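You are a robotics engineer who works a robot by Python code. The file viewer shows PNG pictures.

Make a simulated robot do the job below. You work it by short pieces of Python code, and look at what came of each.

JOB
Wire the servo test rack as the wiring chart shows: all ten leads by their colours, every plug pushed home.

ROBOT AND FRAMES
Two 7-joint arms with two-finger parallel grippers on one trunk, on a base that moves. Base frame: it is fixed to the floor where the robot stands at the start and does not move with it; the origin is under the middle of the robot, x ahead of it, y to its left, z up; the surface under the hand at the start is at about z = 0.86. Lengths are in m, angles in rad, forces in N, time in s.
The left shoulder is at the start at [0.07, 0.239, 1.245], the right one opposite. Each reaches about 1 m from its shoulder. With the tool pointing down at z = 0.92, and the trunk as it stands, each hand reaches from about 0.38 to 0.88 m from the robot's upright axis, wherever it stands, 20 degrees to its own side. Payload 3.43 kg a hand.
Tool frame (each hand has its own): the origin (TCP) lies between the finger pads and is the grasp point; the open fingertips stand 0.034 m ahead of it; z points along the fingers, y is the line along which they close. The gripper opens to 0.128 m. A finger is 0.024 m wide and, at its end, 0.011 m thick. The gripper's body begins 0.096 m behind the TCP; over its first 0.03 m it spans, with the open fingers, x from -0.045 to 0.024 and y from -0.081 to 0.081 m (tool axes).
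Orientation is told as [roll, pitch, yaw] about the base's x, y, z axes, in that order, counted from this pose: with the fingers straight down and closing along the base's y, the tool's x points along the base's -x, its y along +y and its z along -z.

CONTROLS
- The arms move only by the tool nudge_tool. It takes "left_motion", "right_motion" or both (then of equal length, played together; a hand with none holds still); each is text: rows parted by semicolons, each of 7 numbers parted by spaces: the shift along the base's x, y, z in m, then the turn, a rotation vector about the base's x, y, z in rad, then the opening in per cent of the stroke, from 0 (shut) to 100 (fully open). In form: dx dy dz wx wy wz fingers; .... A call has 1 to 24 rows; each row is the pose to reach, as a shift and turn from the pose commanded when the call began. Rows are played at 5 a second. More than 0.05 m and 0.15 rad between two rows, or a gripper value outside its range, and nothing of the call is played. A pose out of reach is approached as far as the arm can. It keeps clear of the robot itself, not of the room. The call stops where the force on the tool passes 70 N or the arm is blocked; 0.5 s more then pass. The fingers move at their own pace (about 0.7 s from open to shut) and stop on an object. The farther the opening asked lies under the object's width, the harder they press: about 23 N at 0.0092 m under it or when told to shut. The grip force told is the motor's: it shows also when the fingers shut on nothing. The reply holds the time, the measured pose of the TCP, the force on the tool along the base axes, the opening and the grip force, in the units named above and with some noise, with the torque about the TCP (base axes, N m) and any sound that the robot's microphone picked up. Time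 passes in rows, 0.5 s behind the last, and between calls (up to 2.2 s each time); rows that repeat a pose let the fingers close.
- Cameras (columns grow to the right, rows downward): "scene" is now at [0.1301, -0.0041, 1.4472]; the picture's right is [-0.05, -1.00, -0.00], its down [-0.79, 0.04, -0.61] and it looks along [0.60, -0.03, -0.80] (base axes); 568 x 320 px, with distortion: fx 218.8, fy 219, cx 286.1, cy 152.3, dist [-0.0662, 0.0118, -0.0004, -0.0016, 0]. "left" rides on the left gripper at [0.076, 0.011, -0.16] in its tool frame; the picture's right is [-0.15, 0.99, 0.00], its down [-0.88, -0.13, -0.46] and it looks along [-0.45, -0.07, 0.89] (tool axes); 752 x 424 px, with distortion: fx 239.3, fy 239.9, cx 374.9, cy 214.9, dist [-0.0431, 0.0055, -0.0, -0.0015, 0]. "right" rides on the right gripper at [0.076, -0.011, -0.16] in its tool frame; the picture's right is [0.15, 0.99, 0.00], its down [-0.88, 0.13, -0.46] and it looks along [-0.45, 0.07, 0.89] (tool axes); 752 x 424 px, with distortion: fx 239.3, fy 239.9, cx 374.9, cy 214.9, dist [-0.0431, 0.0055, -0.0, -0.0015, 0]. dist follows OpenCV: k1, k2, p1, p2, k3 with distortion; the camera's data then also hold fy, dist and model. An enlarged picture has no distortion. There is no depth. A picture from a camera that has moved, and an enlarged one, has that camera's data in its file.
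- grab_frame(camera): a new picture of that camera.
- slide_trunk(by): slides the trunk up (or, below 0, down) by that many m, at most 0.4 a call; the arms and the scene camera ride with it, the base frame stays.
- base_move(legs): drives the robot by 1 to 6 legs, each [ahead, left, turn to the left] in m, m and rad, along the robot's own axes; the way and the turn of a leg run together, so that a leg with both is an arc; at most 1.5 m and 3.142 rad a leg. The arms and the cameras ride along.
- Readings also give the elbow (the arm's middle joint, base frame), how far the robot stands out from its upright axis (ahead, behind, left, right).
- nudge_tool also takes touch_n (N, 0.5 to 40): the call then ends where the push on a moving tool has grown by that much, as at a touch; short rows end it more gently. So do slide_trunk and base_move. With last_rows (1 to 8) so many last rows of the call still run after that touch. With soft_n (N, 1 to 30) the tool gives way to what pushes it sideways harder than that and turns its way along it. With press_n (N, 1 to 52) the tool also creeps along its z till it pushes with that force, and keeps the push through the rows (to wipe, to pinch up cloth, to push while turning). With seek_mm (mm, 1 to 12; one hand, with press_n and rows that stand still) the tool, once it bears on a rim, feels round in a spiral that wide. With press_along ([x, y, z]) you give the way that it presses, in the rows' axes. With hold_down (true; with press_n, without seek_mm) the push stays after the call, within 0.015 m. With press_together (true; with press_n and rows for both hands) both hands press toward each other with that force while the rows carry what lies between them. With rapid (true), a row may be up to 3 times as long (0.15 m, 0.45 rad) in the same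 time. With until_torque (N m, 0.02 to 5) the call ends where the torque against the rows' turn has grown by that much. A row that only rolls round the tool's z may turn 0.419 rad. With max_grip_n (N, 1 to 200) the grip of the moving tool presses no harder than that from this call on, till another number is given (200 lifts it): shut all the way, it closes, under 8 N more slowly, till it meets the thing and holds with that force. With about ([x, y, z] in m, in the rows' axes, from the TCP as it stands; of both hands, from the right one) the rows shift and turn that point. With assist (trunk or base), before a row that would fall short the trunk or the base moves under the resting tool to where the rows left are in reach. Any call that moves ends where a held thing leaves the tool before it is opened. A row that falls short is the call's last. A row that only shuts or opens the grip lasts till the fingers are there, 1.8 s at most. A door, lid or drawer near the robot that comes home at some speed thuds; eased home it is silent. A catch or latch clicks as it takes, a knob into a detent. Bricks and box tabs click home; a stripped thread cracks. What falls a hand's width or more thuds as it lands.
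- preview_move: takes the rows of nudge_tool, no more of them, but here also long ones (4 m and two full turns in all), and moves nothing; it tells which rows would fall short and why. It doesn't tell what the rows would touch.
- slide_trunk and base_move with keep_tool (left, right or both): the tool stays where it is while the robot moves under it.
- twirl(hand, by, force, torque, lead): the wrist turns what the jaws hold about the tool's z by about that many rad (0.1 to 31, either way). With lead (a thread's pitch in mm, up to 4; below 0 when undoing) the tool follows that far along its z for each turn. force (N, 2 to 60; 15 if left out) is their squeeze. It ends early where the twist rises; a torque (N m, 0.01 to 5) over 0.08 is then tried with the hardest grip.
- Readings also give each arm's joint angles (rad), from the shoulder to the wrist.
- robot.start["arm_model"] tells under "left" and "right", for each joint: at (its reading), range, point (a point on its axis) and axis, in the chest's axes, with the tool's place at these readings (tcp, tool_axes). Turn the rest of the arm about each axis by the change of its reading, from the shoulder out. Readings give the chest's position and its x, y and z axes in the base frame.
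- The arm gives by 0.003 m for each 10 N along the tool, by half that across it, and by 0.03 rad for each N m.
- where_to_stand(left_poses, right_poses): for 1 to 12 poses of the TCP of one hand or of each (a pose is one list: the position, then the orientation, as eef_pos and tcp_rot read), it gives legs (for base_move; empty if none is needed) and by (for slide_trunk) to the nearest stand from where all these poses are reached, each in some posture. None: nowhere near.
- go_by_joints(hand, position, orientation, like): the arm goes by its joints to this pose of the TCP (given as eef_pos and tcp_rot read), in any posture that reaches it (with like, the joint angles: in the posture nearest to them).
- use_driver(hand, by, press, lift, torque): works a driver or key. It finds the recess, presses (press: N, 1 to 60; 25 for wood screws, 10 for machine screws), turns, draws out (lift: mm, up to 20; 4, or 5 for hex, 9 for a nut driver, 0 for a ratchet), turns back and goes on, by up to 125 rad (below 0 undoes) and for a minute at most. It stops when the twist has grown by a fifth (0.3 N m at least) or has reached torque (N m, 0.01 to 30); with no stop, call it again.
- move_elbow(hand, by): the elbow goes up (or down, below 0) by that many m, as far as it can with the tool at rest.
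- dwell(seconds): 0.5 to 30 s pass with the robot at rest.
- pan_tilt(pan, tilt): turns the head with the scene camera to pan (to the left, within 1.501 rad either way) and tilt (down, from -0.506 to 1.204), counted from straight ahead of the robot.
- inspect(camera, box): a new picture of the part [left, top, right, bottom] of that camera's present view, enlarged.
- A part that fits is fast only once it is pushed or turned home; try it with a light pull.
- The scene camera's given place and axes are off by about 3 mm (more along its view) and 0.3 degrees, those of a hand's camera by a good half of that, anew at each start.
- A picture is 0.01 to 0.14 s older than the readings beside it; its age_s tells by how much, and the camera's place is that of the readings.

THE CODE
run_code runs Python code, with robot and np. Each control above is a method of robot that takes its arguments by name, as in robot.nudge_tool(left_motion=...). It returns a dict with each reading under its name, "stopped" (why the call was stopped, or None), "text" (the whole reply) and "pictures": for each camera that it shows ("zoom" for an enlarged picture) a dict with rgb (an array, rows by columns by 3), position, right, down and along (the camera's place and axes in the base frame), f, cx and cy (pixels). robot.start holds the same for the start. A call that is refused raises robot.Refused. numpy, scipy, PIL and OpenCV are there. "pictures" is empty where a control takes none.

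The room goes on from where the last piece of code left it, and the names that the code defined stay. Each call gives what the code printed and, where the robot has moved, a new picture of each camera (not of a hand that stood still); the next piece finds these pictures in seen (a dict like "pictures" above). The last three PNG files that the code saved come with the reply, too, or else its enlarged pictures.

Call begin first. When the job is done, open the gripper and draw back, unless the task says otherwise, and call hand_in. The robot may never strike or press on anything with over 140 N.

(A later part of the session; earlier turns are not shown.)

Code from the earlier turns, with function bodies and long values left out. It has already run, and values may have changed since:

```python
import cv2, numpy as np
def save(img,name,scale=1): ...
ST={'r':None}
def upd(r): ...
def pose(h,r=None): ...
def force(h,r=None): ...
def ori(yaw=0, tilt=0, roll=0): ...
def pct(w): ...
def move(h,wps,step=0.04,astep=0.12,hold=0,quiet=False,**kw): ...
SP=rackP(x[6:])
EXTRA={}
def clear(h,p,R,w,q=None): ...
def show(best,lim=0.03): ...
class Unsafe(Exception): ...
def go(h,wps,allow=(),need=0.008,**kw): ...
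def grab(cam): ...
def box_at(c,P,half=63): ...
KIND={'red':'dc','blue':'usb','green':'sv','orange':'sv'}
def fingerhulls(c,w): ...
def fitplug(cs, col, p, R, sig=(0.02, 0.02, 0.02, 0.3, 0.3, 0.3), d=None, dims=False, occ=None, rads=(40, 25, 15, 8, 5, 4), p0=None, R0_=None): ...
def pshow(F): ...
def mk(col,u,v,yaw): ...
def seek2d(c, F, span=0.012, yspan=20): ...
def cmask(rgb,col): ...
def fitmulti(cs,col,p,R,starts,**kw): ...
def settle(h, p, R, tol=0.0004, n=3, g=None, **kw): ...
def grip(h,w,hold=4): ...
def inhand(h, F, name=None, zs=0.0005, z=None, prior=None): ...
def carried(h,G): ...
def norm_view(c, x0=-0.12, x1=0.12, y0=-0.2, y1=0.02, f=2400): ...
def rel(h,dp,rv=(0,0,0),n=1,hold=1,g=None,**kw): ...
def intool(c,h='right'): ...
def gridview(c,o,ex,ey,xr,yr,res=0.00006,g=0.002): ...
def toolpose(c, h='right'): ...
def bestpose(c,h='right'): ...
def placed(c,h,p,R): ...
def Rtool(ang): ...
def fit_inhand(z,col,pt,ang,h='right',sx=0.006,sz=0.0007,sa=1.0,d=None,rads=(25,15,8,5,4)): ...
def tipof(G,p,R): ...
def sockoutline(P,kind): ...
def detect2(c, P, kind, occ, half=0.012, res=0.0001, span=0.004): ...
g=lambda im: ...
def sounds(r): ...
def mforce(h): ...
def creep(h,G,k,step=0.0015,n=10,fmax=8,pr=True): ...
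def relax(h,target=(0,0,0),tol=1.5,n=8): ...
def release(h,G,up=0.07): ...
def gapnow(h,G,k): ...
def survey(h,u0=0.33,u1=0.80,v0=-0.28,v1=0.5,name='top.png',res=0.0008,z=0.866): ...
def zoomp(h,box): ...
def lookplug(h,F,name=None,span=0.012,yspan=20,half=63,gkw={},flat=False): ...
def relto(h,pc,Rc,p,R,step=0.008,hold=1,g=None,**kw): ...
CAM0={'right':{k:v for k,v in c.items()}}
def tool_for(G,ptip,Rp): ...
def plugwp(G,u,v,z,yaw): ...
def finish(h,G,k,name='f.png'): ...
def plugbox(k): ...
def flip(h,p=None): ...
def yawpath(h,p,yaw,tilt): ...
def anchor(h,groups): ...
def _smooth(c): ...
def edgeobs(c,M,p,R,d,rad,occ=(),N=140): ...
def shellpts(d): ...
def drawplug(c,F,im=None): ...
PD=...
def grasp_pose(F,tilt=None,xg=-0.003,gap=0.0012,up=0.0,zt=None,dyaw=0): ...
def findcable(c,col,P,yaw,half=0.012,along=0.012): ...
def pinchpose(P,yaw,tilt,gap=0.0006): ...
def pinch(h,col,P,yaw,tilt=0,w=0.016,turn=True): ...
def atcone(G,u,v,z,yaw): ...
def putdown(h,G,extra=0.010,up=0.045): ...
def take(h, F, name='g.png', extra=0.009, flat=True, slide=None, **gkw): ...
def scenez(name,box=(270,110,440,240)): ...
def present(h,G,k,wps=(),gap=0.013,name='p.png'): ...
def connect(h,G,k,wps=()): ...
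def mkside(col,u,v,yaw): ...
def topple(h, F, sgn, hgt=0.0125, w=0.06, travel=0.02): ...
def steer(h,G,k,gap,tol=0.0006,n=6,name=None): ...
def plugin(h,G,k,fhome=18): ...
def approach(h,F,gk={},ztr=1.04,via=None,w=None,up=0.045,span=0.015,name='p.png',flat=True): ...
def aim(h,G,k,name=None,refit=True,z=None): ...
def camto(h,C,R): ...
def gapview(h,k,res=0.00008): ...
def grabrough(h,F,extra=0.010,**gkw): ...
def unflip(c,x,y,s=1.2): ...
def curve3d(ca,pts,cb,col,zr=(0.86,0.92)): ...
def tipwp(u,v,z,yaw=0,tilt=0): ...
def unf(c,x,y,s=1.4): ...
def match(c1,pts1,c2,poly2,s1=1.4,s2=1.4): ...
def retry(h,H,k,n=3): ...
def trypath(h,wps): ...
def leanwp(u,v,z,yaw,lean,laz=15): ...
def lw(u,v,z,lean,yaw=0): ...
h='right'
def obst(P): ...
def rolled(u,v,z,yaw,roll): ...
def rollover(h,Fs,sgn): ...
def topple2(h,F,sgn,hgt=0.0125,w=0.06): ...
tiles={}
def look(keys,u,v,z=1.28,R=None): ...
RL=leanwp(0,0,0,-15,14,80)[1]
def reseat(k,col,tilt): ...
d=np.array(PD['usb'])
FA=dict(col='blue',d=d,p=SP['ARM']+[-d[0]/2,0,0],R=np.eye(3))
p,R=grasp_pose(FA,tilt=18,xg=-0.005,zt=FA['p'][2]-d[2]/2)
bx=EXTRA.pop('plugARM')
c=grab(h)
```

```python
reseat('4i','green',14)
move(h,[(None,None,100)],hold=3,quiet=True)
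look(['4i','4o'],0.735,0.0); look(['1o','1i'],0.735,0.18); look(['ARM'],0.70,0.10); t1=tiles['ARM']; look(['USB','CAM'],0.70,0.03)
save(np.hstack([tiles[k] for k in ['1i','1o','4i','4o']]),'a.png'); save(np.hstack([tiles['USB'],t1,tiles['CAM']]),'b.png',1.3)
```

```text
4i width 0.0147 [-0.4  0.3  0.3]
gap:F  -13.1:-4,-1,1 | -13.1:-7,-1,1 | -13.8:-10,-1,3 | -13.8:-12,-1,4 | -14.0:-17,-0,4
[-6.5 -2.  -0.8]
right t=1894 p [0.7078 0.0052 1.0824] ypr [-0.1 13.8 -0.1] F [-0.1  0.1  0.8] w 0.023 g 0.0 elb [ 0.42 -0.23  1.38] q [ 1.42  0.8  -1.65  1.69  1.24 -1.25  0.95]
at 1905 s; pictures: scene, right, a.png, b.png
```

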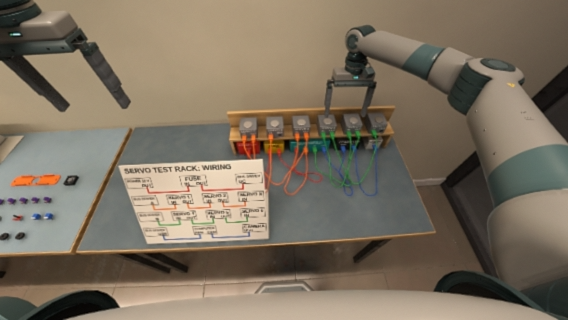

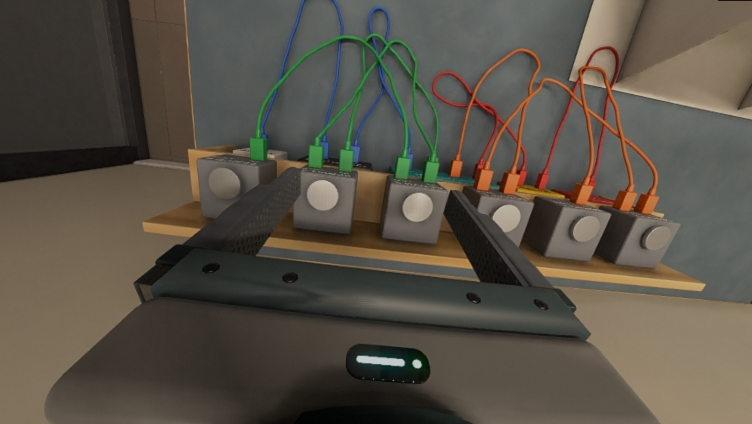

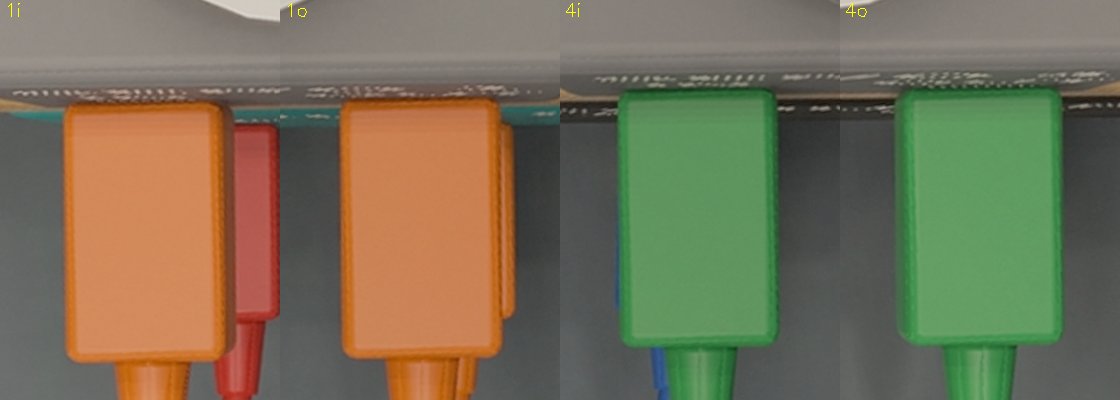

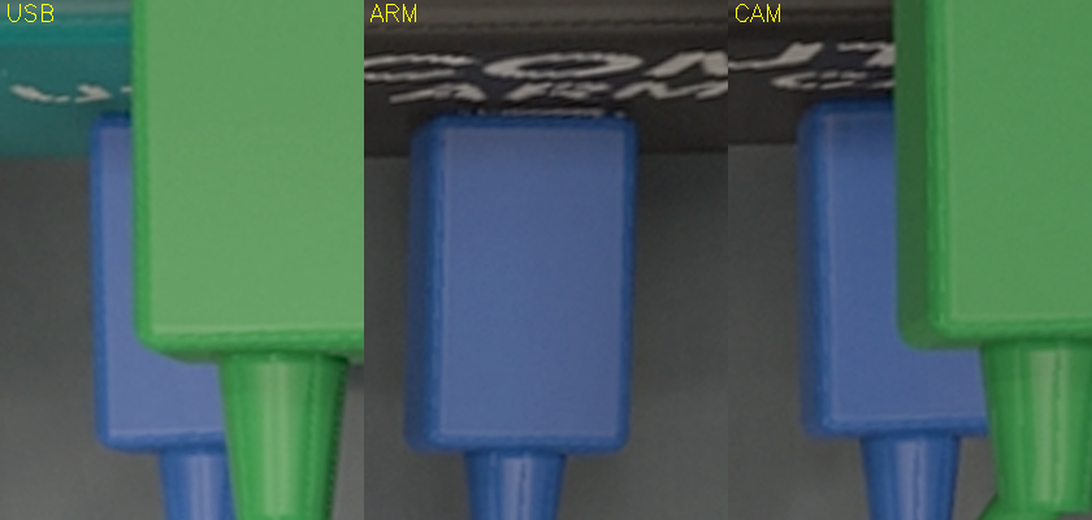

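```python
p,R=grasp_pose(FA,tilt=22,xg=-0.005,zt=FA['p'][2]-FA['d'][2]/2); bx=EXTRA.pop('plugARM'); show(clear(h,p,R,0.024)); EXTRA['plugARM']=bx
go(h,[([0.66,0.01,1.16],ori(0,15))],hold=0,quiet=True)
reseat('ARM','blue',22)
move(h,[(None,None,100)],hold=3,quiet=True)
look(['ARM'],0.70,0.10); look(['4i','4o','5o','5i'],0.735,0.03)
save(np.hstack([tiles[k] for k in ['ARM','5i','5o','4i','4o']]),'a.png')
```

```text
clearance {'finger/plug4i': 5, 'finger/rack': 5, 'finger/plug4o': 6, 'finger/plugCAM': 17, 'body/rack': 22, 'finger/table': 26, 'finger/plug5o': 29}
ARM width 0.0149 [-0.7  0.7  0.2]
gap:F  -9.2:-1,0,-0 | -9.1:-5,0,0 | -9.2:-7,-2,2 | -9.7:-11,-2,2 | -9.7:-13,-2,3 | -9.7:-17,-2,4
[-7.9  1.2 -1. ]
right t=1926 p [0.6942 0.0087 0.9878] ypr [ 0.3 21.7 -0.3] F [1.  0.4 0.2] w 0.0229 g 0.1 elb [ 0.39 -0.23  1.32] q [ 1.2   0.81 -1.65  1.71  0.9  -1.07  1.1 ]
at 1933 s; pictures: scene, right, a.png
```

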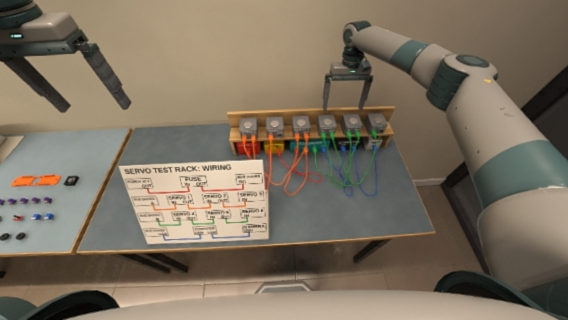

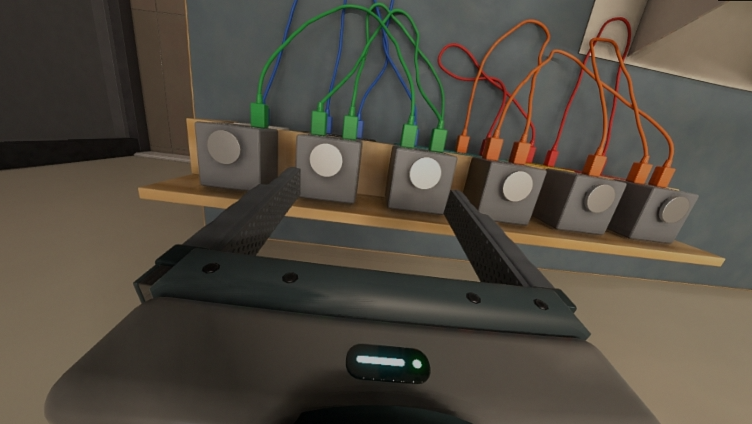

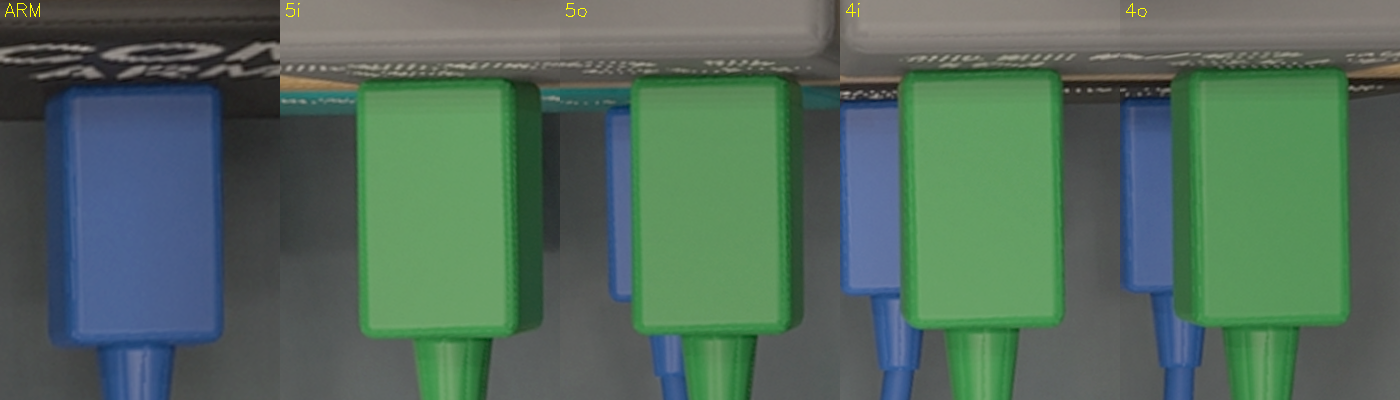

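```python
go(h,[([0.68,0.08,1.17],ori(0,5)),([0.60,0.16,1.12],ori(0,12))],hold=2)
c=grab(h)
z=zoomp(h,box_at(c,[0.66,0.30,0.92],125)); save(z['rgb'][::-1,::-1],'a.png',1.6)
go(h,[([0.60,0.02,1.12],ori(0,12))],hold=2,quiet=True); c=grab(h)
z=zoomp(h,box_at(c,[0.66,0.02,0.92],135)); save(z['rgb'][::-1,::-1],'b.png',1.6)
go(h,[([0.48,-0.15,1.25],ori(0,0),100),([0.42,-0.28,1.27],ori(0,0))],hold=2)
r=upd(robot.dwell(seconds=3)); print(r['right_gripper_width'],r['left_gripper_width'],sounds(r))
scenez('s.png',(220,100,410,215))
```

```text
clearance {}
right t=1936 p [0.5932 0.1596 1.1192] ypr [ 0.2 12.3 -0.1] F [ 0.1 -0.3  1. ] w 0.1278 g 0.1 elb [ 0.46 -0.17  1.38] q [ 1.44  0.62 -1.64  2.05  1.19 -1.47  1.46]
clearance {}
right t=1941 p [ 0.4196 -0.2789  1.2672] ypr [ 0.1  0.5 -0.2] F [-0.4 -0.   1.8] w 0.1278 g 0.0 elb [ 0.1  -0.38  1.44] q [ 1.63  1.65 -1.43  2.04  1.65 -1.74  0.4 ]
0.1278 0.1275 []
at 1944 s; pictures: scene, right, a.png, b.png, s.png
```

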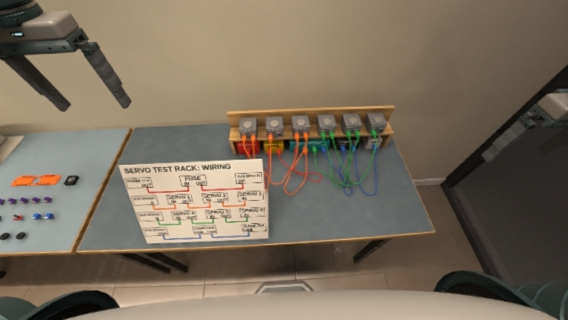

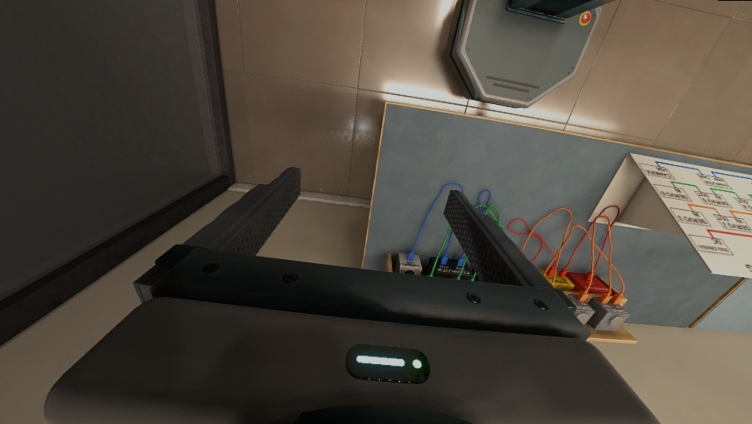

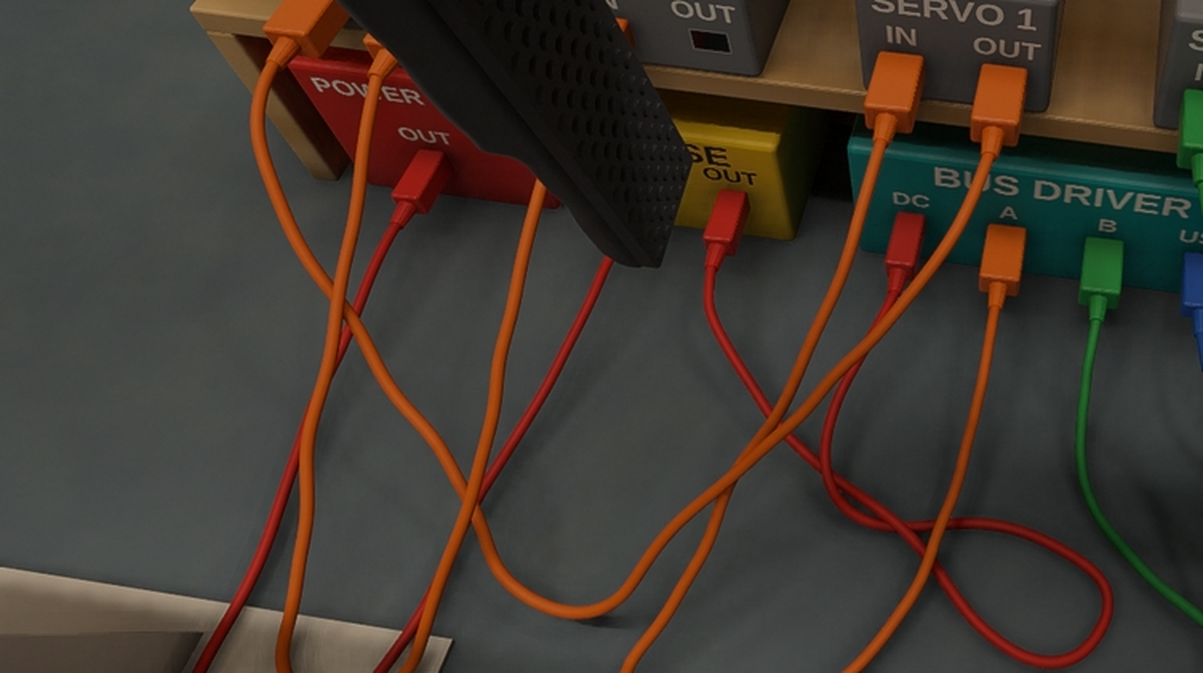

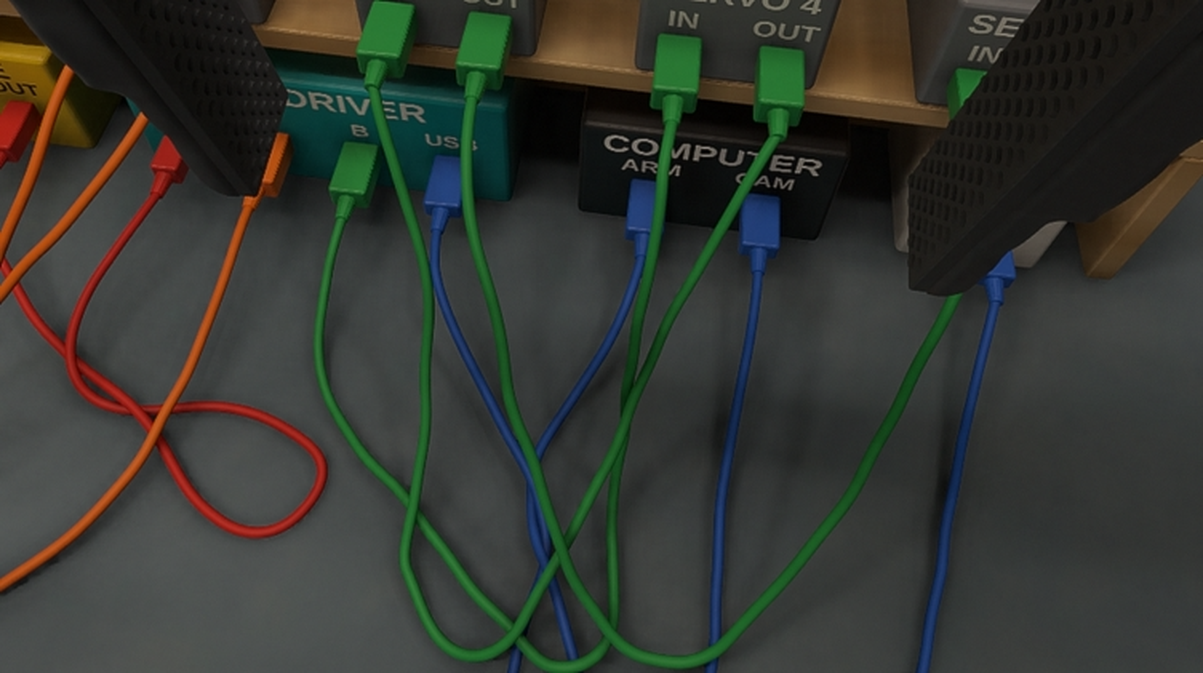

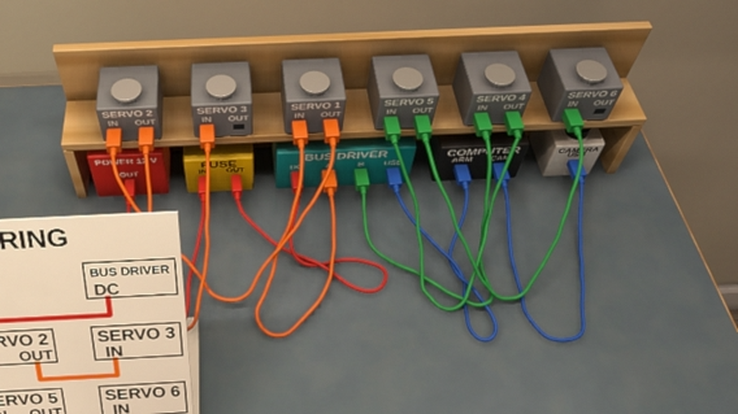

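Request:
hand_in()

```text
Handed in.
```

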